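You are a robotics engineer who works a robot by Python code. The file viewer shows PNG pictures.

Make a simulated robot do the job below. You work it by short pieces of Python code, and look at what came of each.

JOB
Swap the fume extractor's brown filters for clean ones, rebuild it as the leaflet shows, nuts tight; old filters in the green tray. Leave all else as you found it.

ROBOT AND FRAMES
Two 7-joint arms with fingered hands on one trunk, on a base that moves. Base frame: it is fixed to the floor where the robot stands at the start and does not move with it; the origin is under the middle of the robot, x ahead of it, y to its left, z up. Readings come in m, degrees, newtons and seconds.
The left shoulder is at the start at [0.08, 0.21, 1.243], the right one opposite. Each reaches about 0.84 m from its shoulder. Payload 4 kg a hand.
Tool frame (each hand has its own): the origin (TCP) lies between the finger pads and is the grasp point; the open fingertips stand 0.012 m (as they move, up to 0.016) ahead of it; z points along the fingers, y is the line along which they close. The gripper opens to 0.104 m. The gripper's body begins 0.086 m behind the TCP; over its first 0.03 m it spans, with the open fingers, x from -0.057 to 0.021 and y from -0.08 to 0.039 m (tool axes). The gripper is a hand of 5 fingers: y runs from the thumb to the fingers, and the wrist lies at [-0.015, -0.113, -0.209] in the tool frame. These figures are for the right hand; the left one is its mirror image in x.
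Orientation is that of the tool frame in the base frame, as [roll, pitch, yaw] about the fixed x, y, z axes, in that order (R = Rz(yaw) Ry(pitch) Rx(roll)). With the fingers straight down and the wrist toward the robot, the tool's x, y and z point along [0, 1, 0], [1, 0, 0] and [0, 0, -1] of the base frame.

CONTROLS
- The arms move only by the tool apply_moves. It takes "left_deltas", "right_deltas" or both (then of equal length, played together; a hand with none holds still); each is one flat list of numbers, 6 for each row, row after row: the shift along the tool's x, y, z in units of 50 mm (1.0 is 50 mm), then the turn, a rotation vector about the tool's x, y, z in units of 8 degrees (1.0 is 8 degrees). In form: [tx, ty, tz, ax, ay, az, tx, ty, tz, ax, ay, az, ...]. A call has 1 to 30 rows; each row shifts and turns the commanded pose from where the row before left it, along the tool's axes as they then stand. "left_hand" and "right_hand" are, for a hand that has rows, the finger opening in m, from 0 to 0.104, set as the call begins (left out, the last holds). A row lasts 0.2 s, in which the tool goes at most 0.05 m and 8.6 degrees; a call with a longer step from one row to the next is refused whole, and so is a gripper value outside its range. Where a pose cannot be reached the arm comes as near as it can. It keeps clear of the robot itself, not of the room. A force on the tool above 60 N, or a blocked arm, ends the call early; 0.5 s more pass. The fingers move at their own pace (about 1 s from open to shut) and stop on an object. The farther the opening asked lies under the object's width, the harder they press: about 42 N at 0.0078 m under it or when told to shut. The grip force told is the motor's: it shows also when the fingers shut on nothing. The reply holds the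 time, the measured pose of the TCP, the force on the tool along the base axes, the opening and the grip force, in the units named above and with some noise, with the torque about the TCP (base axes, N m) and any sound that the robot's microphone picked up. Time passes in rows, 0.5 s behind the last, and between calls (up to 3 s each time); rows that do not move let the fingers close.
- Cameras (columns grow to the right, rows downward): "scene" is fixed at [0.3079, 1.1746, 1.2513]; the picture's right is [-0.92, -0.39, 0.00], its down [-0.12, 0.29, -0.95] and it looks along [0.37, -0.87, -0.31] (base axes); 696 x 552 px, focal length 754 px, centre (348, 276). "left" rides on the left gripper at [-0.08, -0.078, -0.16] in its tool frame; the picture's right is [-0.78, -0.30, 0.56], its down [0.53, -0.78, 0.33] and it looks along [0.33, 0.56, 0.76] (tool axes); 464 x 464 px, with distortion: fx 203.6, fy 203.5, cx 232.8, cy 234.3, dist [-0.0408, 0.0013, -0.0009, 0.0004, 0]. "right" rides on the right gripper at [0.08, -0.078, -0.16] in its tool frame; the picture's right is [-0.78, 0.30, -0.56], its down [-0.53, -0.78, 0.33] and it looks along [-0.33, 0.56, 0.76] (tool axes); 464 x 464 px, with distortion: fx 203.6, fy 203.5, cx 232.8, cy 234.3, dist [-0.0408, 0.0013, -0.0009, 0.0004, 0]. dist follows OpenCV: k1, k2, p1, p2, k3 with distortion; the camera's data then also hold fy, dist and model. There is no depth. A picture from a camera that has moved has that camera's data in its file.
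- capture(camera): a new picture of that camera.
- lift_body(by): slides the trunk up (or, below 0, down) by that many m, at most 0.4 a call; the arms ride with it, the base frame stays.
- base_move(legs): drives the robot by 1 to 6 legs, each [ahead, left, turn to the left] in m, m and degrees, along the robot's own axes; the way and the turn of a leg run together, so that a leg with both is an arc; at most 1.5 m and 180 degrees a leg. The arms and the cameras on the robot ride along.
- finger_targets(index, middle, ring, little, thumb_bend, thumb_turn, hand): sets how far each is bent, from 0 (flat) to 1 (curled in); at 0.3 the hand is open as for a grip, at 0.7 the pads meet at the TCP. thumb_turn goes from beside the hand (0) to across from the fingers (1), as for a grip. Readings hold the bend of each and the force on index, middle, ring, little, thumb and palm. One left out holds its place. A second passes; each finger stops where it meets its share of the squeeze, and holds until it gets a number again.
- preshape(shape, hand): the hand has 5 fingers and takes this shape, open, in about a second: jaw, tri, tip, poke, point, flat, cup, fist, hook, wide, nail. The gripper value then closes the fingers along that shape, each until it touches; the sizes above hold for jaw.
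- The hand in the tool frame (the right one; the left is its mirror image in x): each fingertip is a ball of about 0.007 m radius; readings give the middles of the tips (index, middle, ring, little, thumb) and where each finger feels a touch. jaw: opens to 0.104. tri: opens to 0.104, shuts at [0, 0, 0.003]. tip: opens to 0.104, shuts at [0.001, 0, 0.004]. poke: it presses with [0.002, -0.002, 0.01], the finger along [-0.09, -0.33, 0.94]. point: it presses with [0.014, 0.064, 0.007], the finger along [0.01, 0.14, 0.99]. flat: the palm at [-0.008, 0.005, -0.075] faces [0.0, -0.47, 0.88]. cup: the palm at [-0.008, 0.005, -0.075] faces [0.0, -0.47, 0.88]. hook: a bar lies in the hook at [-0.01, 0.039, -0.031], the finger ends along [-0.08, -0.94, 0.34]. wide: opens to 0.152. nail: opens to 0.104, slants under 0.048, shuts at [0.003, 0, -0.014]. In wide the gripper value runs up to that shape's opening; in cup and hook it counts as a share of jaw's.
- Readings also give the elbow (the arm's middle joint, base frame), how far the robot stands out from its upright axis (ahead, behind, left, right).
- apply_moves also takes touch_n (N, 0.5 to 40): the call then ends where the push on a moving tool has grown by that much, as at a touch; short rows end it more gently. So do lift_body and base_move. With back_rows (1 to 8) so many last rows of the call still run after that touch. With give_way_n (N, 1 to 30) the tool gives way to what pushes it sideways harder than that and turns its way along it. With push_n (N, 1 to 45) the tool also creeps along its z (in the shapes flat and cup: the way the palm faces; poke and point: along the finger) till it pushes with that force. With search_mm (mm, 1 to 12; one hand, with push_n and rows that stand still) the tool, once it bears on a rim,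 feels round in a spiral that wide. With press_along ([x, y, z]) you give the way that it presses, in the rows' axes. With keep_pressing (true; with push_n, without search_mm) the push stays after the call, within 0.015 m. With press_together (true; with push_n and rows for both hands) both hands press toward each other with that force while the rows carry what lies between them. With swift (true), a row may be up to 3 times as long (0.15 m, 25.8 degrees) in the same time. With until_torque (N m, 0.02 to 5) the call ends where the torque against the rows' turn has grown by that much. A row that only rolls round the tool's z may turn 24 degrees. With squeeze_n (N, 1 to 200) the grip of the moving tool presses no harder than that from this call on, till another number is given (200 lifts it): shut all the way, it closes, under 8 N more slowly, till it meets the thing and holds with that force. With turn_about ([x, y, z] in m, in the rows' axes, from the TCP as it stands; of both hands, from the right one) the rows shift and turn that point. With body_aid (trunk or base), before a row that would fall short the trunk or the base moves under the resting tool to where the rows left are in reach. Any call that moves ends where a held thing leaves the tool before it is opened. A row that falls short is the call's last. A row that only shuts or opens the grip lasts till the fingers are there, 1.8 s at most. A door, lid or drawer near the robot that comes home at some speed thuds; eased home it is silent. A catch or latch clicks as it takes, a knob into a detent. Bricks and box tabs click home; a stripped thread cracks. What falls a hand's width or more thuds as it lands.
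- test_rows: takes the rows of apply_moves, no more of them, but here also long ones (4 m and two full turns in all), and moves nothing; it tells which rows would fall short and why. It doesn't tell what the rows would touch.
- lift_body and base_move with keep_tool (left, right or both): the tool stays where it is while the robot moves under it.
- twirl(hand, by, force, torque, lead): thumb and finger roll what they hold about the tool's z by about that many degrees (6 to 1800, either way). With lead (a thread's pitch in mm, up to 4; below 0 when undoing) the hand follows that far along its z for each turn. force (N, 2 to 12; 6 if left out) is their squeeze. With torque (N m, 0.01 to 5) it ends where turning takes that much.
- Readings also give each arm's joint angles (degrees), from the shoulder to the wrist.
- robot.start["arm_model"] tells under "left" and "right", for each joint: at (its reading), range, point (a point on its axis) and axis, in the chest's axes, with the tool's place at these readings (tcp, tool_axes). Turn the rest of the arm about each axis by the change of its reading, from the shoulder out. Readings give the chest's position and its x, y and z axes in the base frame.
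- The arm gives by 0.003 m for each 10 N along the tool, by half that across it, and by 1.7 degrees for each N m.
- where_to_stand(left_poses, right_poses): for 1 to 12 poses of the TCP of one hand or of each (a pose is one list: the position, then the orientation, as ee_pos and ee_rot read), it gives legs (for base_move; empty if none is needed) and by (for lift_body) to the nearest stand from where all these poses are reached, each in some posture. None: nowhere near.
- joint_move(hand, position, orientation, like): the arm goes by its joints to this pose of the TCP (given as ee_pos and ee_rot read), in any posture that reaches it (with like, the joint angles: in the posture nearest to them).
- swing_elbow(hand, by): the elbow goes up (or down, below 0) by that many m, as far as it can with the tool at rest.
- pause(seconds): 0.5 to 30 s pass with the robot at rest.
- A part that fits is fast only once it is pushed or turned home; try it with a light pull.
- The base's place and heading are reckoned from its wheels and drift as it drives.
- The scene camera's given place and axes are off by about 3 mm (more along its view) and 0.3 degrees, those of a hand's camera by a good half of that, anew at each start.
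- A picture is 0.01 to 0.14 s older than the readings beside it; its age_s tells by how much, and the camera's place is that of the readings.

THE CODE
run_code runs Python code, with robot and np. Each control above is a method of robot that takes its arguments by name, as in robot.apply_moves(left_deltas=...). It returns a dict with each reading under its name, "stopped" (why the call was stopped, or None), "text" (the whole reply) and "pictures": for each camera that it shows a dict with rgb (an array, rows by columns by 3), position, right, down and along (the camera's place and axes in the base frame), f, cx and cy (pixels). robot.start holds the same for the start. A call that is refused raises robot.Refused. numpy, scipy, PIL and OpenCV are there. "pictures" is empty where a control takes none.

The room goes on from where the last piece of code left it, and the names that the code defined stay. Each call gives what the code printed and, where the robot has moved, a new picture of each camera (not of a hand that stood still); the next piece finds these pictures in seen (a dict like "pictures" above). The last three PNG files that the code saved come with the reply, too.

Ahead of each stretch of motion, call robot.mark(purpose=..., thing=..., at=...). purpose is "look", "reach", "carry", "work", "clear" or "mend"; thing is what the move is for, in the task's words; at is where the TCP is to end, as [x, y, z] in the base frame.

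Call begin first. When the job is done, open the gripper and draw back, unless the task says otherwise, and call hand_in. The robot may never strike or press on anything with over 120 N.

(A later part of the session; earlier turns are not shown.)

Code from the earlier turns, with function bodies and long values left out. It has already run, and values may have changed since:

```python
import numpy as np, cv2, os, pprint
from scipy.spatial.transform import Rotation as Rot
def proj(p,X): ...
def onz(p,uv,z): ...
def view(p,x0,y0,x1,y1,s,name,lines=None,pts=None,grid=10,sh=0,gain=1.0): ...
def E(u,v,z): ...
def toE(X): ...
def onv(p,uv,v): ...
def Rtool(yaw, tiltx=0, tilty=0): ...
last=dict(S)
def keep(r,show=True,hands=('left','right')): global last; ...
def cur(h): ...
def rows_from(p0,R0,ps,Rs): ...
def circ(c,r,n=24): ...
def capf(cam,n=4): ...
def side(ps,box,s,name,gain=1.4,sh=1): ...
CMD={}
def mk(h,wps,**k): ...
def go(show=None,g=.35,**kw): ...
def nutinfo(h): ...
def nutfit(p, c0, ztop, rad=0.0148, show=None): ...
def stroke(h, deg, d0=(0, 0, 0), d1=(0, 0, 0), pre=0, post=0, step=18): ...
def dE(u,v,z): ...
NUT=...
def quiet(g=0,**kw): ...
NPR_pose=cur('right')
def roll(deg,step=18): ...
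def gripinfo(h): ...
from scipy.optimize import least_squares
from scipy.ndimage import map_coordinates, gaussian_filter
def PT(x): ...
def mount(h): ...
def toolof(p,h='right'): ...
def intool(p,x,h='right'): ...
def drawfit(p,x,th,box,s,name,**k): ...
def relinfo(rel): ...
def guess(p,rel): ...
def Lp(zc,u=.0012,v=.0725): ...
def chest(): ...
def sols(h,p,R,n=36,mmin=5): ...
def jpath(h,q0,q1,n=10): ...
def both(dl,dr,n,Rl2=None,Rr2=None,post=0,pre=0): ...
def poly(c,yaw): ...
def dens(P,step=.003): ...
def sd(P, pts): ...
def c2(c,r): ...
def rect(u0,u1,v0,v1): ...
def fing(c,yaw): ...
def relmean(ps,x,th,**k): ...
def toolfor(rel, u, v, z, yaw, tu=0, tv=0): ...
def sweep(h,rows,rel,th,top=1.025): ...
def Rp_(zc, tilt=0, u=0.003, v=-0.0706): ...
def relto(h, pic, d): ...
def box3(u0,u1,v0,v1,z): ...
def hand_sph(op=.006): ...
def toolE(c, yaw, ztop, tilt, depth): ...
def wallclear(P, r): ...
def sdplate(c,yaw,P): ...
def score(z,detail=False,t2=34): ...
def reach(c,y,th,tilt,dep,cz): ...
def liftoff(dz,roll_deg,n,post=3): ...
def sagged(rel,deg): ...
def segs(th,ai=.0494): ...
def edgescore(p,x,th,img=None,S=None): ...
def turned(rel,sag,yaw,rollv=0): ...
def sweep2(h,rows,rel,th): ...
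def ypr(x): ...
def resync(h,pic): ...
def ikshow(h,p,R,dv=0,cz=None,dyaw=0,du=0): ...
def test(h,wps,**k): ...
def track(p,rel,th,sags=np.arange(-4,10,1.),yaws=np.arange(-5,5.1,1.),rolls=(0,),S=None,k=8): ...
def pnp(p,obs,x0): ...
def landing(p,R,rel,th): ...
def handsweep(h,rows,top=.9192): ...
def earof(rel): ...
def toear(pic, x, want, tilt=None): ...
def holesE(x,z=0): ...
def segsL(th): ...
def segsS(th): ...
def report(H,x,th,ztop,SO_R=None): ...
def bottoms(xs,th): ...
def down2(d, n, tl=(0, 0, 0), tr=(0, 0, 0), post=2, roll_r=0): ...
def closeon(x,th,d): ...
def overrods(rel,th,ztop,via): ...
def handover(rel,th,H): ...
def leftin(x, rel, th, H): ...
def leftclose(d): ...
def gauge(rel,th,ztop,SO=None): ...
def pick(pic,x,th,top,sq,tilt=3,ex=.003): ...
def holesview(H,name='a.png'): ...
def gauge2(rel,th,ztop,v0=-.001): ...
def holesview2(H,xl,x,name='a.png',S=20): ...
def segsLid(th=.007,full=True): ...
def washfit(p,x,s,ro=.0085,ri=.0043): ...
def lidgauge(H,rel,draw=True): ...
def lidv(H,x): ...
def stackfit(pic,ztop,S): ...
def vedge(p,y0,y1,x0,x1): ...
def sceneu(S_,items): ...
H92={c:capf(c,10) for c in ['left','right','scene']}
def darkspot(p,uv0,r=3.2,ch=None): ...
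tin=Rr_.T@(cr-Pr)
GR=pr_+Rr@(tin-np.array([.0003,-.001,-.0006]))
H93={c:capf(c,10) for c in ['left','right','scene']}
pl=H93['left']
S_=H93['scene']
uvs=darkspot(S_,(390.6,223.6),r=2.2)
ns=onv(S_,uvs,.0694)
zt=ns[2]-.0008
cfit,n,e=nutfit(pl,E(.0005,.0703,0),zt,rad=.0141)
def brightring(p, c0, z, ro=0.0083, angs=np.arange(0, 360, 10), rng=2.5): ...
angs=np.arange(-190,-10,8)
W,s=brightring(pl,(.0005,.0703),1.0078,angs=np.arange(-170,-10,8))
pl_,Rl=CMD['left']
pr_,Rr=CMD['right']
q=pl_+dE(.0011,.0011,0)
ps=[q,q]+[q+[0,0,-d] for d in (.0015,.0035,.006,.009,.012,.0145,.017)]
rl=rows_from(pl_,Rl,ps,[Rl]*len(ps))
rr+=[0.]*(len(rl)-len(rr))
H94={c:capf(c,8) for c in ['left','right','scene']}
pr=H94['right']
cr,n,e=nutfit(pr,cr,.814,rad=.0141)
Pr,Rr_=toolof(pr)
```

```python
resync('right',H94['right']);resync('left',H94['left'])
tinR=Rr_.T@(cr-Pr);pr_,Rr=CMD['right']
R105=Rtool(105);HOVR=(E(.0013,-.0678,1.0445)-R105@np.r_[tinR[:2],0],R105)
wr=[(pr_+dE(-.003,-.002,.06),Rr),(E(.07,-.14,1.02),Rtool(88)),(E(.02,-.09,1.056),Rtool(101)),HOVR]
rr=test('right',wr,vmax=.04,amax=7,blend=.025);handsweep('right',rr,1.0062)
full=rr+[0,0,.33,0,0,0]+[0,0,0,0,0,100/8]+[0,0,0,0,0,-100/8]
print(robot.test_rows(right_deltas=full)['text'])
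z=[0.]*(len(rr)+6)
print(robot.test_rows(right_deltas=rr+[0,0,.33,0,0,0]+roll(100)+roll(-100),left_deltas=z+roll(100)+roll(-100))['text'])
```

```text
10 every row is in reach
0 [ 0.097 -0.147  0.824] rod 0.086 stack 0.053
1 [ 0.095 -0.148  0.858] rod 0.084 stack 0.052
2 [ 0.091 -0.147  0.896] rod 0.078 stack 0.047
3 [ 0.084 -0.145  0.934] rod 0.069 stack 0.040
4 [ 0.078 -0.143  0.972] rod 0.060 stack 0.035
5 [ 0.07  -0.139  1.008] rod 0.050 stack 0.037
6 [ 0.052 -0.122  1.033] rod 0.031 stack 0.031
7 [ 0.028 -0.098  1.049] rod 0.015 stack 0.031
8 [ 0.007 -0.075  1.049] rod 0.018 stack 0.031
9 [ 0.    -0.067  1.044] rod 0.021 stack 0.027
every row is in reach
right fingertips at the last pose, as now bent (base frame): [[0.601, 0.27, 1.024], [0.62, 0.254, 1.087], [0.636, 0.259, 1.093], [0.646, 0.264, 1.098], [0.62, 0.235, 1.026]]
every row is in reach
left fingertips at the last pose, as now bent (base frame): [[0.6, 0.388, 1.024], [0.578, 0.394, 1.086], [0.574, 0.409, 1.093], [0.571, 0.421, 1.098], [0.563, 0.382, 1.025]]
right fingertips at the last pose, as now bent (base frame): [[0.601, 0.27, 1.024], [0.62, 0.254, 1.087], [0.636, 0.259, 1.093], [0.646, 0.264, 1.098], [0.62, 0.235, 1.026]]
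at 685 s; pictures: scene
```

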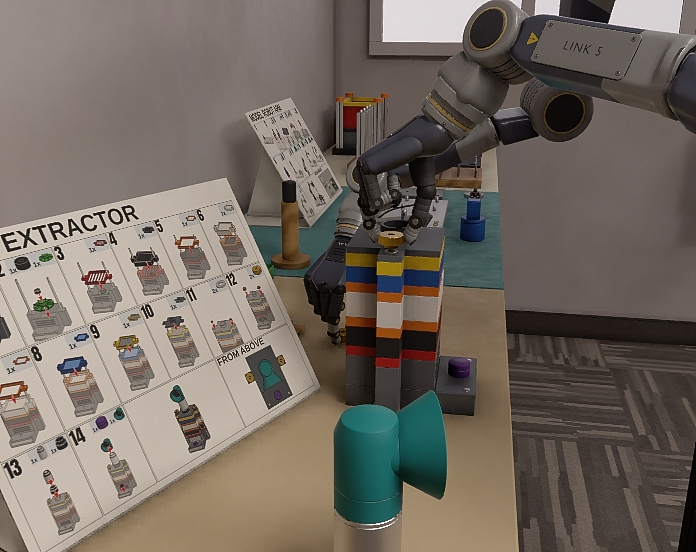

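```python
HOVR=(HOVR[0]-[0,0,.0015],R105);wr[-1]=HOVR
rr=mk('right',wr,vmax=.04,amax=7,blend=.025)
robot.mark(purpose='carry',thing='right nut',at=[float(a) for a in HOVR[0]-[0,0,.016]])
r=go(right_deltas=rr+[0.]*6,g=.1)
H95={c:capf(c,10) for c in ['left','right','scene']}
pr=H95['right'];pl=H95['left'];Pr,Rr_=toolof(pr)
cN=Pr+Rr_@tinR
view(pr,185,235,265,315,12,'a.png',gain=1.7,sh=1,lines=[circ(cN,.0141),circ(np.r_[cN[:2],1.0078],.0083)])
view(pl,330,125,410,205,12,'d.png',gain=1.5,sh=1,lines=[circ(cN,.0141),circ(np.r_[cN[:2],1.0078],.0083)])
view(H95['scene'],375,180,435,240,16,'c.png',gain=1.3,lines=[circ(cN,.0141)])
```

```text
t 687.2 stopped: None
  right E [-0.0011 -0.0668  1.0444] rot [180.0, 0.0, -152.2] F [-0.4, -0.5, -1.2] T [0.04, 0.0, 0.03] w 0.0258 g 10.2
     q [31.5, 13.9, -40.7, 98.2, 46.2, -98.4, -70.3] elbow [-0.2074 -0.296   1.1385] ff [8.5, 0.0, 0.1, 0.0, 8.4, 0.0]
  > right joints allow a turn about the tool's z of: [210.0, -160.0]
  > stops so far: 1, the hardest at 72 N
    right measured-commanded mm [-1.1358  0.6473  1.4   ] deg [ 0.    0.   -0.11]
at 687 s; pictures: scene, right, a.png, d.png, c.png
```

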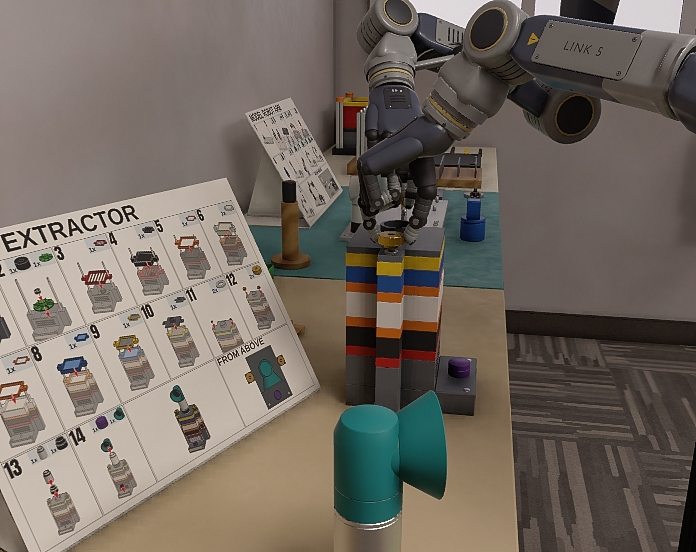

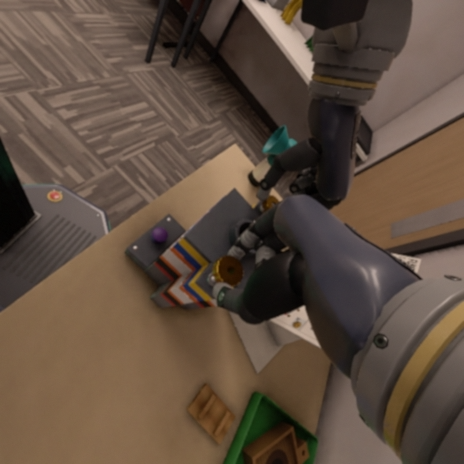

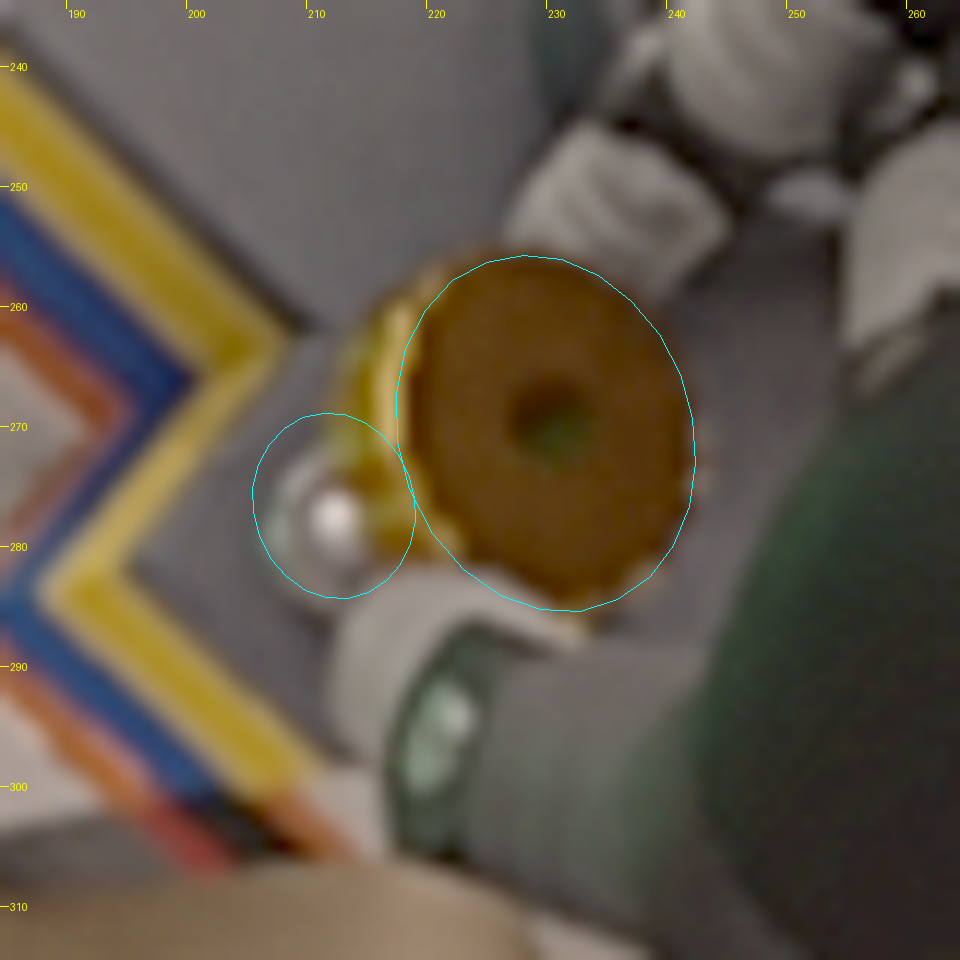

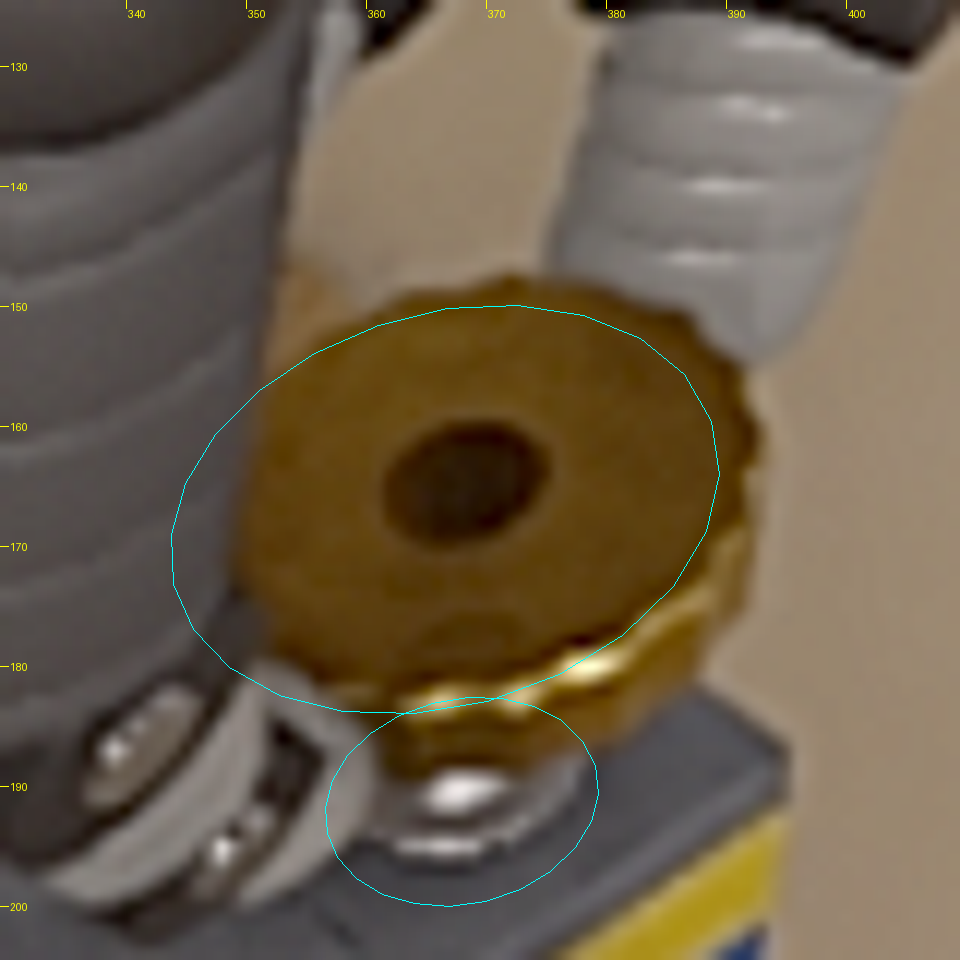

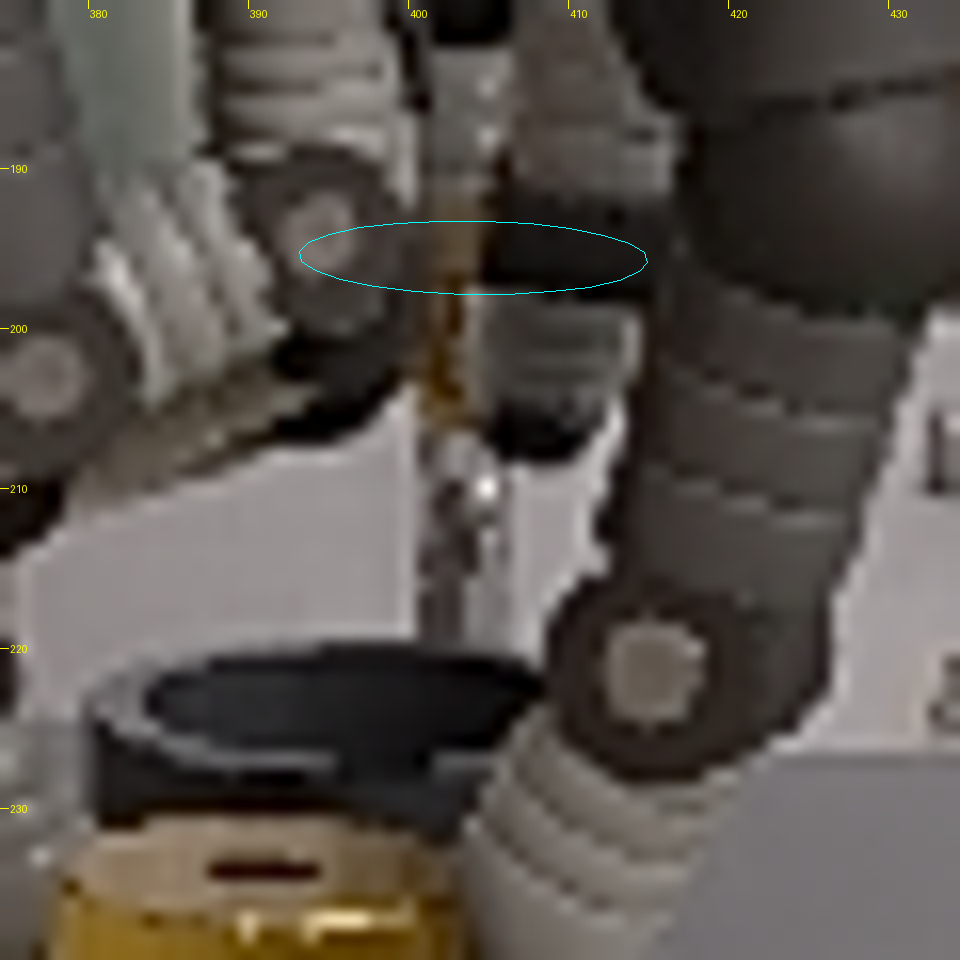

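```python
WL,s=brightring(H94['left'],(.001,-.068),1.0078);uvWL=proj(H94['left'],E(*WL,1.0078))[0];print('left cam washer',WL,s,uvWL)
# picture shift of the left camera between the two shots, on the lid's near part
a=H94['left']['rgb'][200:320,270:410].astype(np.float32).mean(2);b=pl['rgb'][200:320,270:410].astype(np.float32).mean(2)
wm=np.eye(2,3,dtype=np.float32);cv2.findTransformECC(a[30:],b[30:],wm,cv2.MOTION_TRANSLATION);print('shift',wm[:,2])
WLp=onz(pl,uvWL+wm[:,2],1.0078)
WR,s=brightring(pr,(.0005,-.068),1.0078,angs=np.arange(-200,-60,7),rng=3);WRp=E(*WR,1.0078);print('right cam washer',WR,s)
hL=darkspot(pl,(368.3,164.8),r=6.5);hR=darkspot(pr,(230.5,269.4));cf,n,e=nutfit(pr,cN,cN[2],rad=.0141);hR2=proj(pr,cf)[0];print(hL,hR,hR2)
for h_ in (hR,hR2):
    o=least_squares(lambda d:np.r_[proj(pl,WLp+dE(*d*1e-3))[0]-hL,proj(pr,WRp+dE(*d*1e-3))[0]-h_],[0,0,36.]);print(o.x.round(1),o.fun.round(2))
view(pr,185,245,245,305,16,'a.png',gain=1.7,sh=1,lines=[circ(WRp,.0083),circ(WRp,.004)])
view(H94['left'],345,160,395,210,18,'d.png',gain=1.5,sh=1,lines=[circ(E(*WL,1.0078),.0083),circ(E(*WL,1.0245),.004)])
```

```text
left cam washer [ 0.0026 -0.0697] 7.647761221070555 [367.9518 187.7439]
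shift [-0.4902 -0.1687]
right cam washer [ 0.0025 -0.0681] 7.375375436430025
[368.3922 165.2394] [230.5852 269.1274] [229.9973 270.1067]
[-3.9  0.7 36.6] [-0.11 -0.11 -0.19 -0.08]
[-3.4  0.2 35.5] [-0.05 -0.05 -0.09 -0.04]
at 687 s; pictures: a.png, d.png
```

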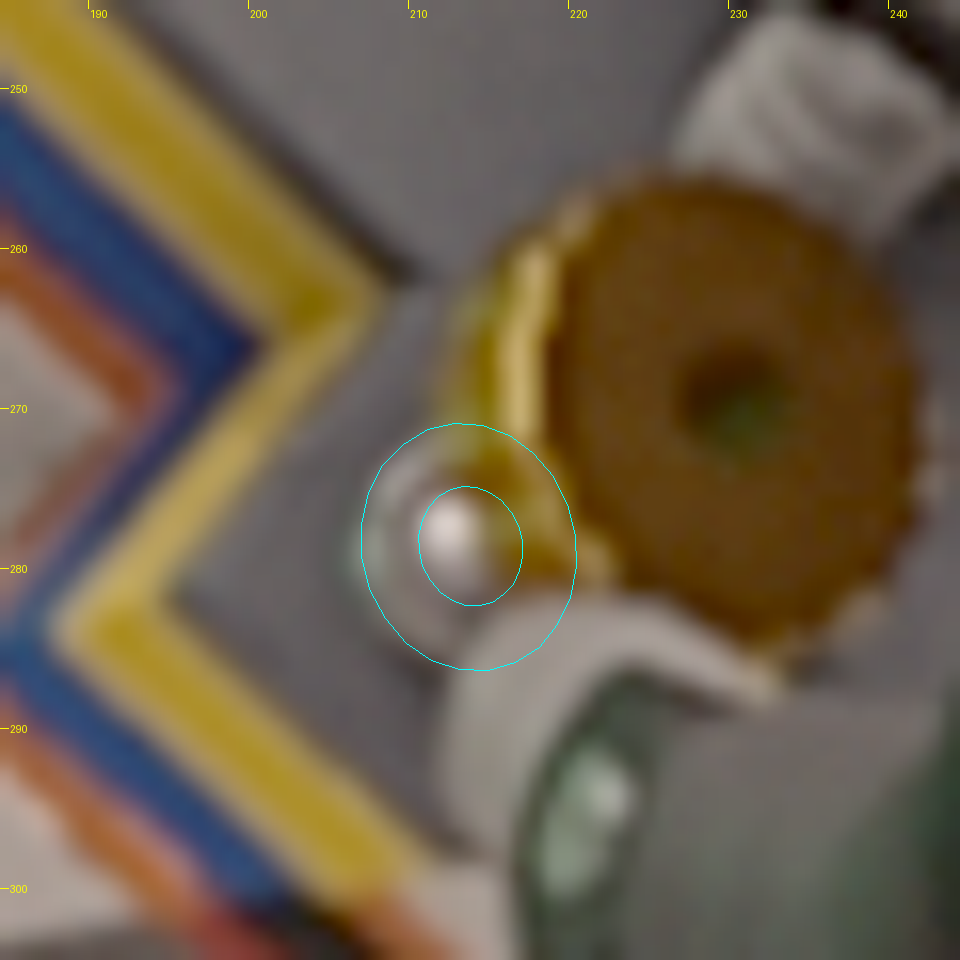

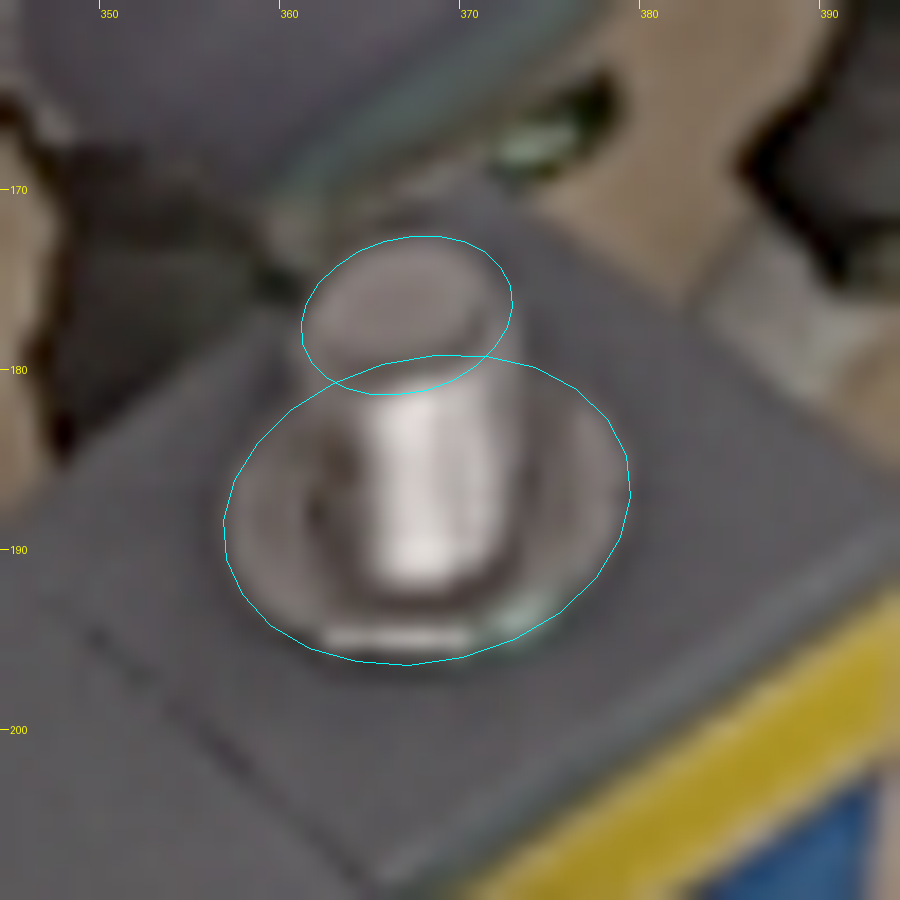

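```python
resync('right',pr);p,R=CMD['right']
r=go(right_deltas=mk('right',[(p+dE(.0026,-.0004,-.0025),R)],n=2)+[0.]*6,g=.1)
H96={c:capf(c,10) for c in ['left','right','scene']}
def nutR(H,hL0):
    pr=H['right'];pl=H['left'];Pr,Rr_=toolof(pr);cN=Pr+Rr_@tinR
    a=H94['left']['rgb'][230:320,270:410].astype(np.float32).mean(2);b=pl['rgb'][230:320,270:410].astype(np.float32).mean(2)
    wm=np.eye(2,3,dtype=np.float32);cv2.findTransformECC(a,b,wm,cv2.MOTION_TRANSLATION);WLp=onz(pl,uvWL+wm[:,2],1.0078)
    hL=darkspot(pl,hL0,r=6.5);cf,n,e=nutfit(pr,cN,cN[2],rad=.0141);hR2=proj(pr,cf)[0]
    WR,s=brightring(pr,(.0015,-.068),1.0078,ro=.0086,angs=np.arange(-200,-70,7),rng=3);WRp=E(*WR,1.0078)
    o=least_squares(lambda d:np.r_[proj(pl,WLp+dE(*d*1e-3))[0]-hL,proj(pr,WRp+dE(*d*1e-3))[0]-hR2],[0,0,36.]);print(hL,WR,'offset',o.x.round(1),o.fun.round(2))
    view(pr,185,245,245,305,16,'a.png',gain=1.7,sh=1,lines=[circ(WRp,.0083),circ(WRp+[0,0,o.x[2]*1e-3],.004)])
    view(pl,335,135,400,200,14,'d.png',gain=1.5,sh=1,lines=[circ(WLp,.0083),circ(WLp+[0,0,o.x[2]*1e-3],.004)])
    return o.x
d=nutR(H96,(365.5,165.5))
```

```text
t 687.9 stopped: None
  right E [ 0.0035 -0.0673  1.0398] rot [180.0, 0.0, -152.2] F [0.3, -0.1, -0.8] T [0.01, -0.01, -0.02] w 0.0257 g 9.6
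     q [31.3, 14.3, -40.6, 97.1, 46.3, -97.7, -70.7] elbow [-0.2079 -0.2962  1.1402] ff [8.5, 0.1, 0.0, 0.0, 8.4, 0.0]
  > right joints allow a turn about the tool's z of: [210.0, -160.0]
  > stops so far: 1, the hardest at 72 N
    right measured-commanded mm [ 2.2784  0.2453 -0.8282] deg [ 0.08  0.13 -0.  ]
[364.5047 165.7163] [ 0.0036 -0.067 ] offset [ 0.3  0.6 31.9] [-0.07 -0.07 -0.12 -0.05]
at 688 s; pictures: scene, right, a.png, d.png
```

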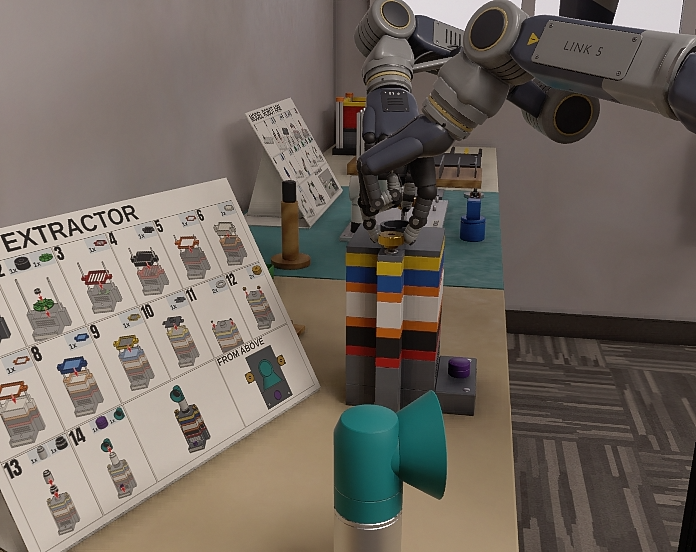

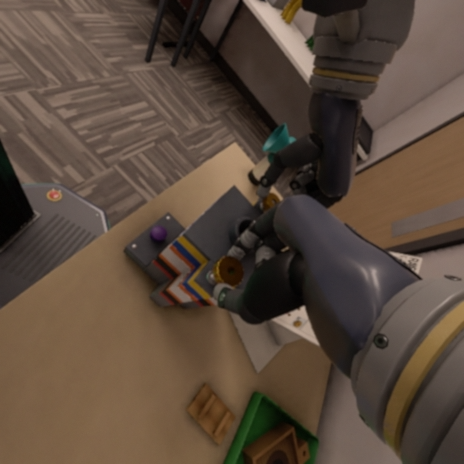

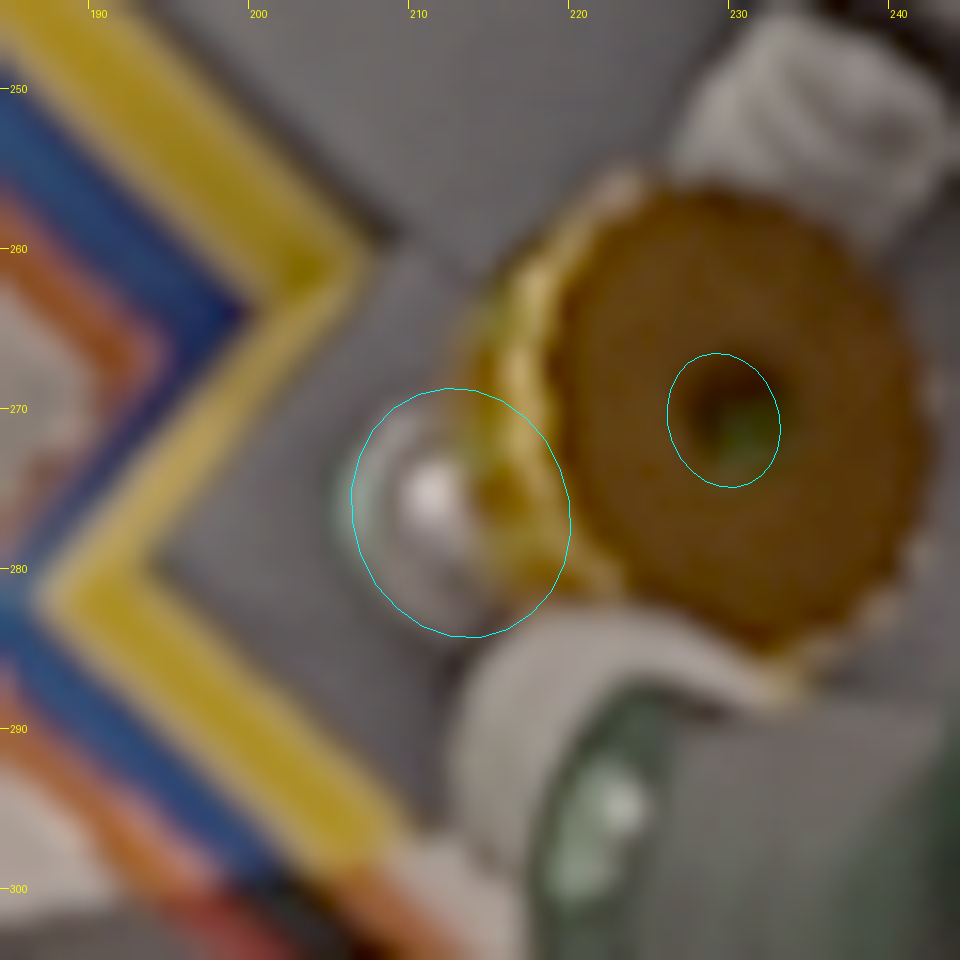

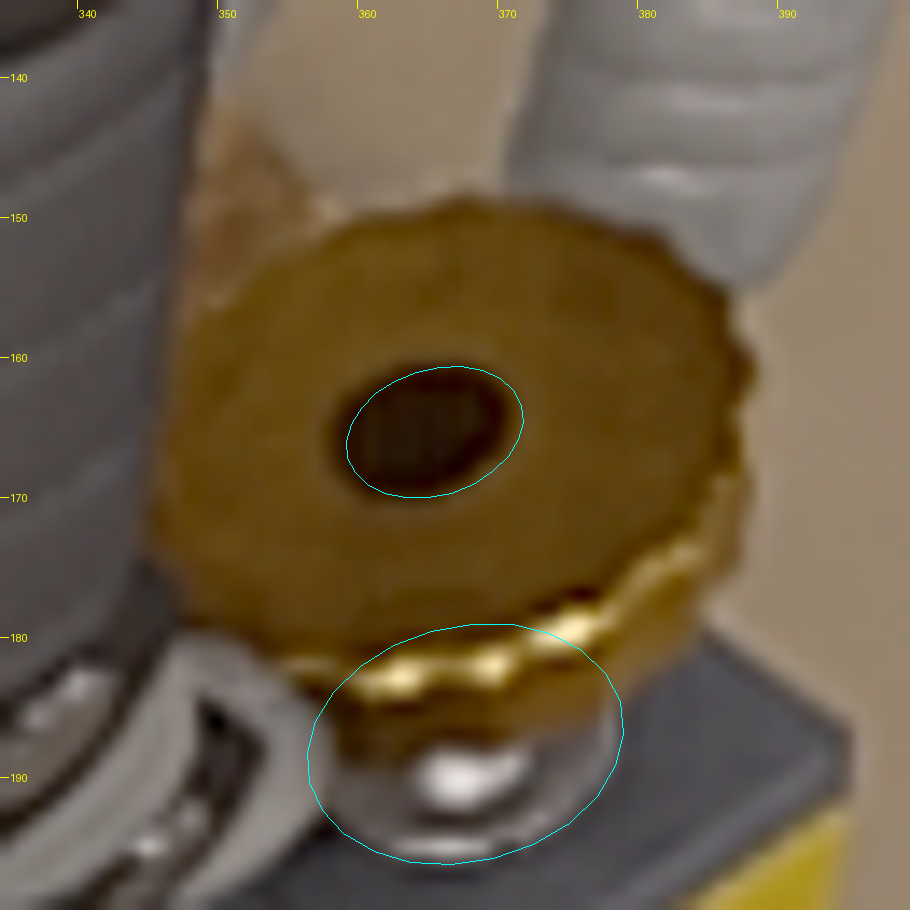

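```python
resync('right',H96['right']);p,R=CMD['right']
q=p+dE(-.0003,-.0004,0)
ps=[q+[0,0,-d] for d in (0,.0015,.0035,.006,.009,.0115,.0135,.0155)]
r=go(right_deltas=rows_from(p,R,ps,[R]*len(ps)),touch_n=4,g=.1)
keep(robot.pause(seconds=.6),show=False)
nutinfo('left');nutinfo('right')
H97={c:capf(c,8) for c in ['left','right','scene']}
view(H97['left'],335,140,400,205,14,'d.png',gain=1.5,sh=1)
view(H97['scene'],370,195,430,265,14,'c.png',gain=1.3)
```

```text
t 690.3 stopped: stopped in row 8 (right hand): the force on the tool changed by as much as was asked; the commanded pose now lies on the row's line, as far along as the tool got
  right E [ 0.0023 -0.0685  1.027 ] rot [180.0, 0.0, -152.2] F [0.0, 1.1, 0.7] T [0.04, -0.03, -0.03] w 0.0255 g 10.1
     q [31.7, 13.2, -40.6, 95.4, 45.4, -96.3, -73.0] elbow [-0.211  -0.2959  1.1385] ff [9.5, 0.0, 0.0, 0.0, 8.3, 0.0]
  > right joints allow a turn about the tool's z of: [160.0, -160.0]
  > stops so far: 1, the hardest at 72 N
  > stopped in row 8 (right hand): the force on the tool changed by as much as was asked; the commanded pose now lies on the row's line, as far along as the tool got
left left_touch: [[0.0009, 0.0151, 0.0044], -, -, -, [0.0015, -0.0135, 0.0023]] 
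   mid [0.0004 0.0003 0.0034] ->E [0.0006 0.0672 1.0259] Fmean E [ 1.17 -1.82 -0.65]
right right_touch: [[-0.0004, 0.0164, 0.0036], -, -, -, [-0.0007, -0.0141, 0.0037]] 
   mid [-0.0004  0.0003  0.0037] ->E [ 0.0024 -0.0682  1.0232] Fmean E [0.04 1.84 0.64]
at 691 s; pictures: scene, right, d.png, c.png
```

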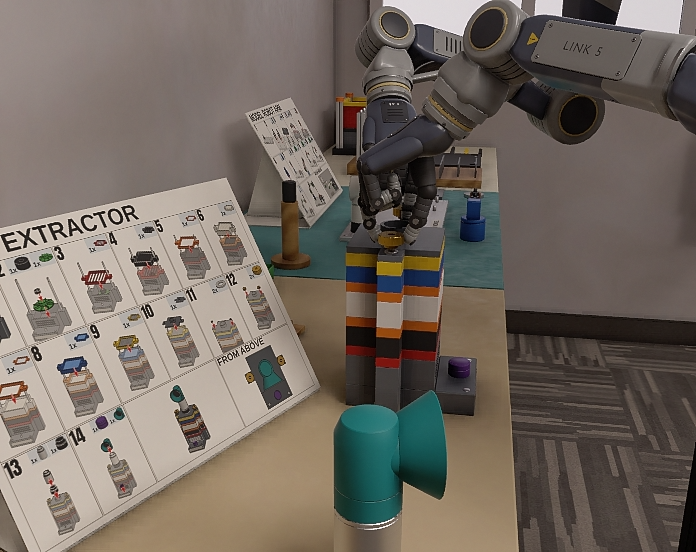

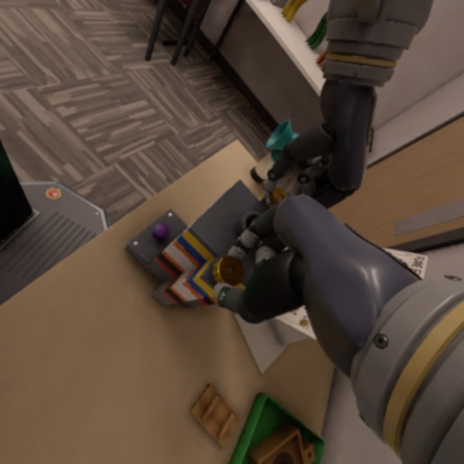

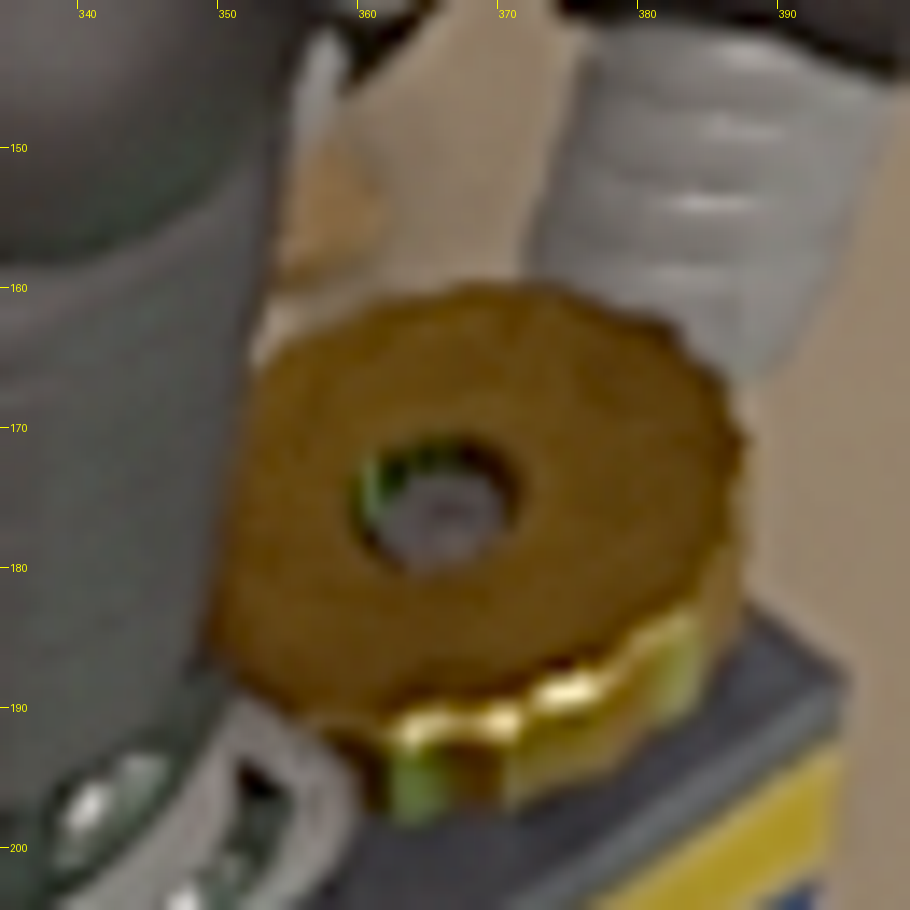

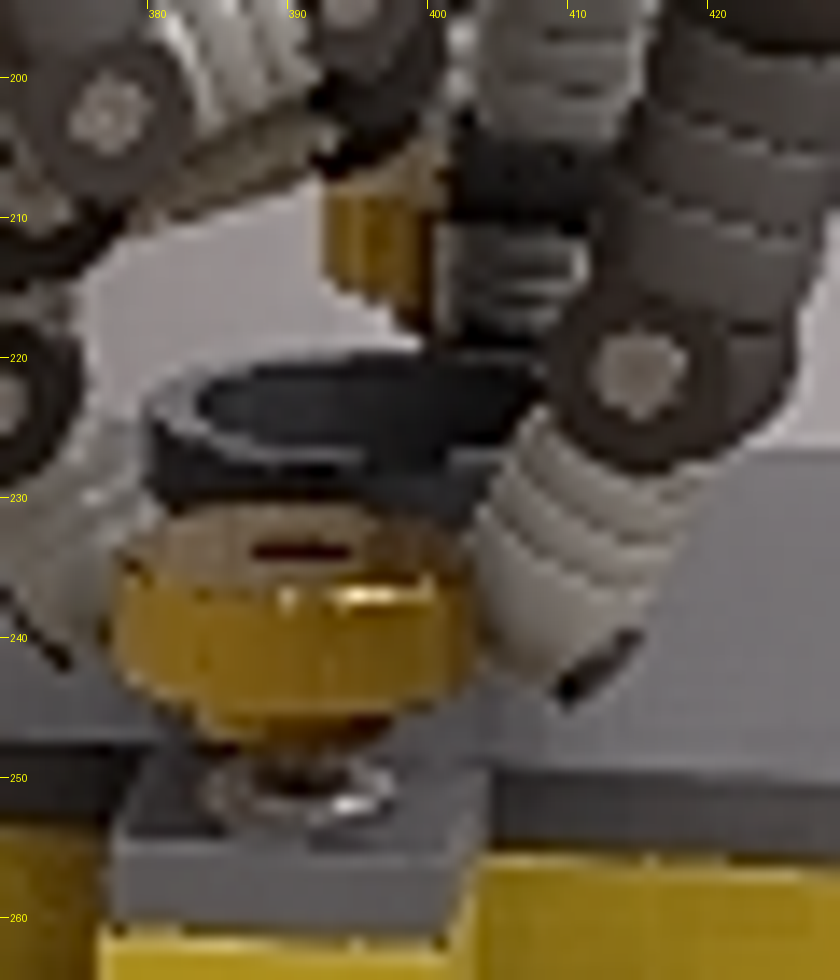

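```python
resync('left',H97['left']);resync('right',H97['right'])
def nutz_scene(S_):
    uv=darkspot(S_,(390.8,234.0),r=2.2);return uv,onv(S_,uv,.0694)[2]
def nutprofile(S_): return S_['rgb'][226:256,380:402].astype(np.float32)
OFF={'left':np.array([.0017,0,0]),'right':np.array([-.0009,0.0002,0])}
kw={}
for h,d in (('left',(.0002,-.0003)),('right',(0,.0003))):
    p,R=CMD[h];c=p+R@OFF[h]+dE(*d,0);NUT[h]=dict(c=toE(c)[:2],z=p[2],deg=0)
    a=np.r_[0,np.cumsum([4]+[8.36]*11+[4])];Rs=[R@Rot.from_euler('z',t,degrees=True).as_matrix() for t in a]
    kw[h+'_deltas']=rows_from(p,R,[c-Q@OFF[h] for Q in Rs],Rs)+[0.]*12
print(NUT)
robot.mark(purpose='work',thing='both nuts',at=[float(a) for a in CMD['right'][0]])
r=go(**kw,push_n=3)
for h in ('left','right'): nutinfo(h);NUT[h]['deg']+=100
S98=capf('scene',8)
side([H97['scene'],S98],(370,215,415,265),12,'c.png')
```

```text
{'left': {'c': array([0.0006, 0.0675]), 'z': np.float64(1.0281070709309454), 'deg': 0}, 'right': {'c': array([ 0.0027, -0.0673]), 'z': np.float64(1.0268518208819748), 'deg': 0}}
t 694.4 stopped: None
  left E [-0.0012  0.0706  1.028 ] rot [179.9, 0.0, -2.1] F [-4.1, 3.0, 3.2] T [0.01, 0.04, 0.04] w 0.0241 g 9.5
     q [32.8, 62.7, -97.6, 75.1, 102.6, -68.5, -83.7] elbow [-0.1985  0.3495  1.3015] ff [7.0, 0.1, 0.0, 0.0, 11.3, 0.1]
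  right E [ 0.0031 -0.068   1.027 ] rot [179.7, 0.1, 108.0] F [-0.1, -3.1, 3.3] T [0.03, 0.03, 0.04] w 0.0247 g 9.4
     q [35.3, -15.9, -59.2, 111.6, -32.0, -70.2, 30.1] elbow [-0.3535 -0.2519  1.1496] ff [8.5, 0.0, 0.1, 0.1, 9.5, 0.0]
  > left joints allow a turn about the tool's z of: [120.0, -160.0]
  > right joints allow a turn about the tool's z of: [110.0, -250.0]
  > stops so far: 1, the hardest at 72 N
left left_touch: [[0.0, 0.0121, 0.0042], -, -, -, [0.0014, -0.0158, 0.0046]] 
   mid [-0.0005 -0.002   0.0034] ->E [-0.0011  0.0726  1.0246] Fmean E [-2.75  3.52  2.77]
right right_touch: [[-0.0001, 0.014, 0.0039], -, -, -, [-0.0012, -0.0154, 0.0031]] 
   mid [-0.0009  0.      0.004 ] ->E [ 0.0032 -0.0689  1.023 ] Fmean E [-1.23 -1.85  2.43]
at 694 s; pictures: scene, right, left, c.png
```

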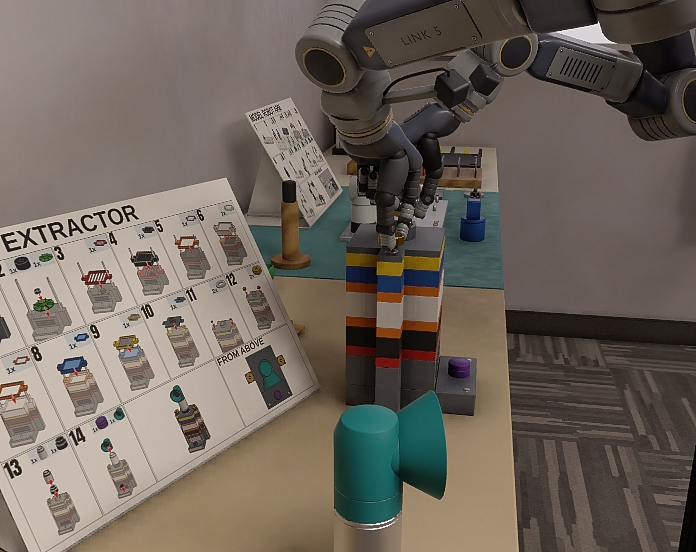

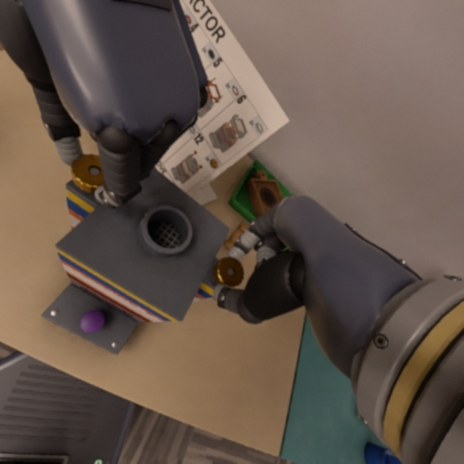

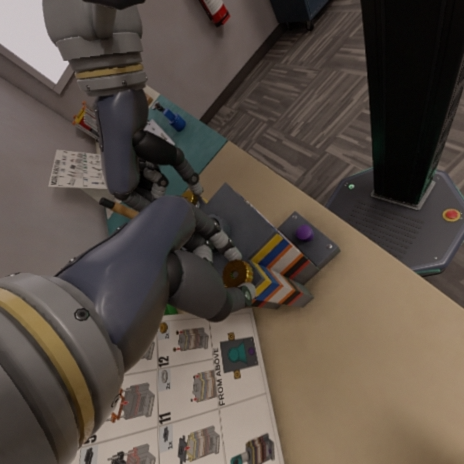

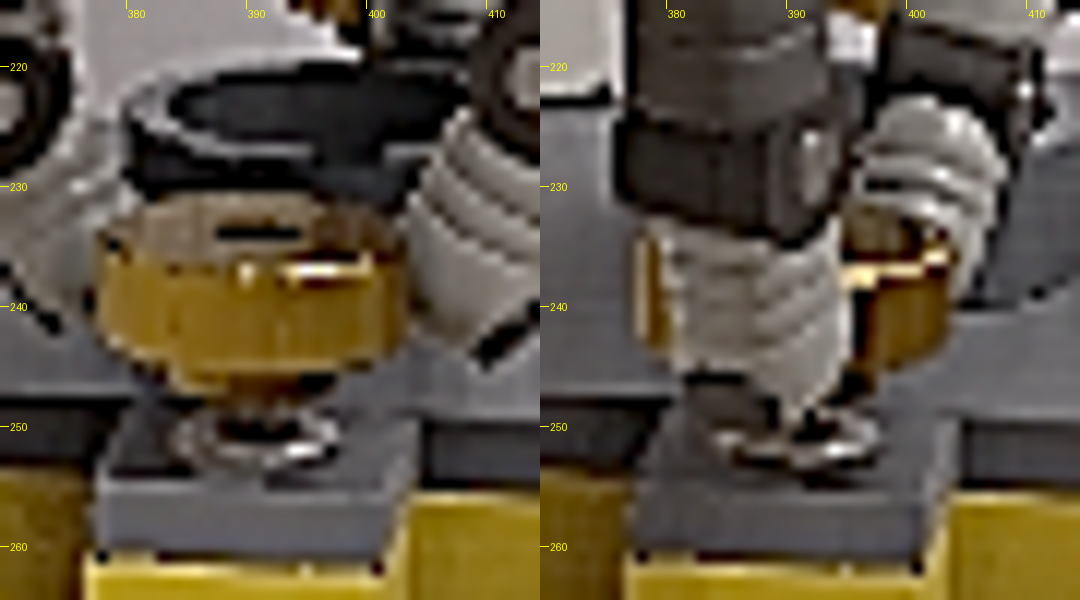

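```python
NUT['left']['c']=np.array([.0015,.0700]);NUT['right']['c']=np.array([.0025,-.0680])
NUT['left']['z']=1.0272;NUT['right']['z']=1.0268
def nz(h): return NUT[h]['z']-NUT[h]['deg']/360*.00125
def back(hs,deg=100,g=.15,trim=None):
    kw={}
    for h in hs:
        d=E(*NUT[h]['c'],nz(h))-CMD[h][0] if trim is None else trim[h]
        kw[h+'_deltas']=stroke(h,-deg,(0,0,0),d,pre=1,step=21);kw[h+'_hand']=.038
    r=quiet(g=g,**kw);return r
def nutcam(h,n=4):
    p=capf(h,n);P_,R_=toolof(p,h);c,k,e=nutfit(p,P_,nz(h)+.0007,rad=.0141);return p,R_.T@(c-P_),toE(c),e
r=back(['left','right'])
print(last['time_s'])
I=[]
for h in ('left','right'):
    p,t,c,e=nutcam(h);print(h,toE(cur(h)[0]),'nut in tool',(t*1e3).round(1),c,e,last[h+'_joint angles']);I.append(p)
side(I,(195,230,275,320),6.5,'a.png',gain=1.6)
S99=capf('scene',8)
side([H97['scene'],S99],(370,195,415,265),12,'c.png')
print(nutz_scene(H97['scene']),nutz_scene(S99))
```

```text
698.4
left [0.002  0.0675 1.025 ] nut in tool [ 1.4 -2.3 -4. ] [0.0002 0.0695 1.0276] 0.0003326858413931572 [54.9, 32.4, -105.5, 106.9, 7.5, -66.9, 41.4]
right [ 0.0026 -0.067   1.0233] nut in tool [-0.8 -0.9 -3.8] [ 0.0039 -0.0683  1.0272] 0.0002795138645417602 [27.1, 12.1, -34.9, 94.9, 44.0, -96.6, -74.7]
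(array([391.1469, 234.09  ]), np.float64(1.027808223692956)) (array([392.1286, 234.5819]), np.float64(1.0272882548604882))
at 698 s; pictures: scene, right, left, a.png, c.png
```

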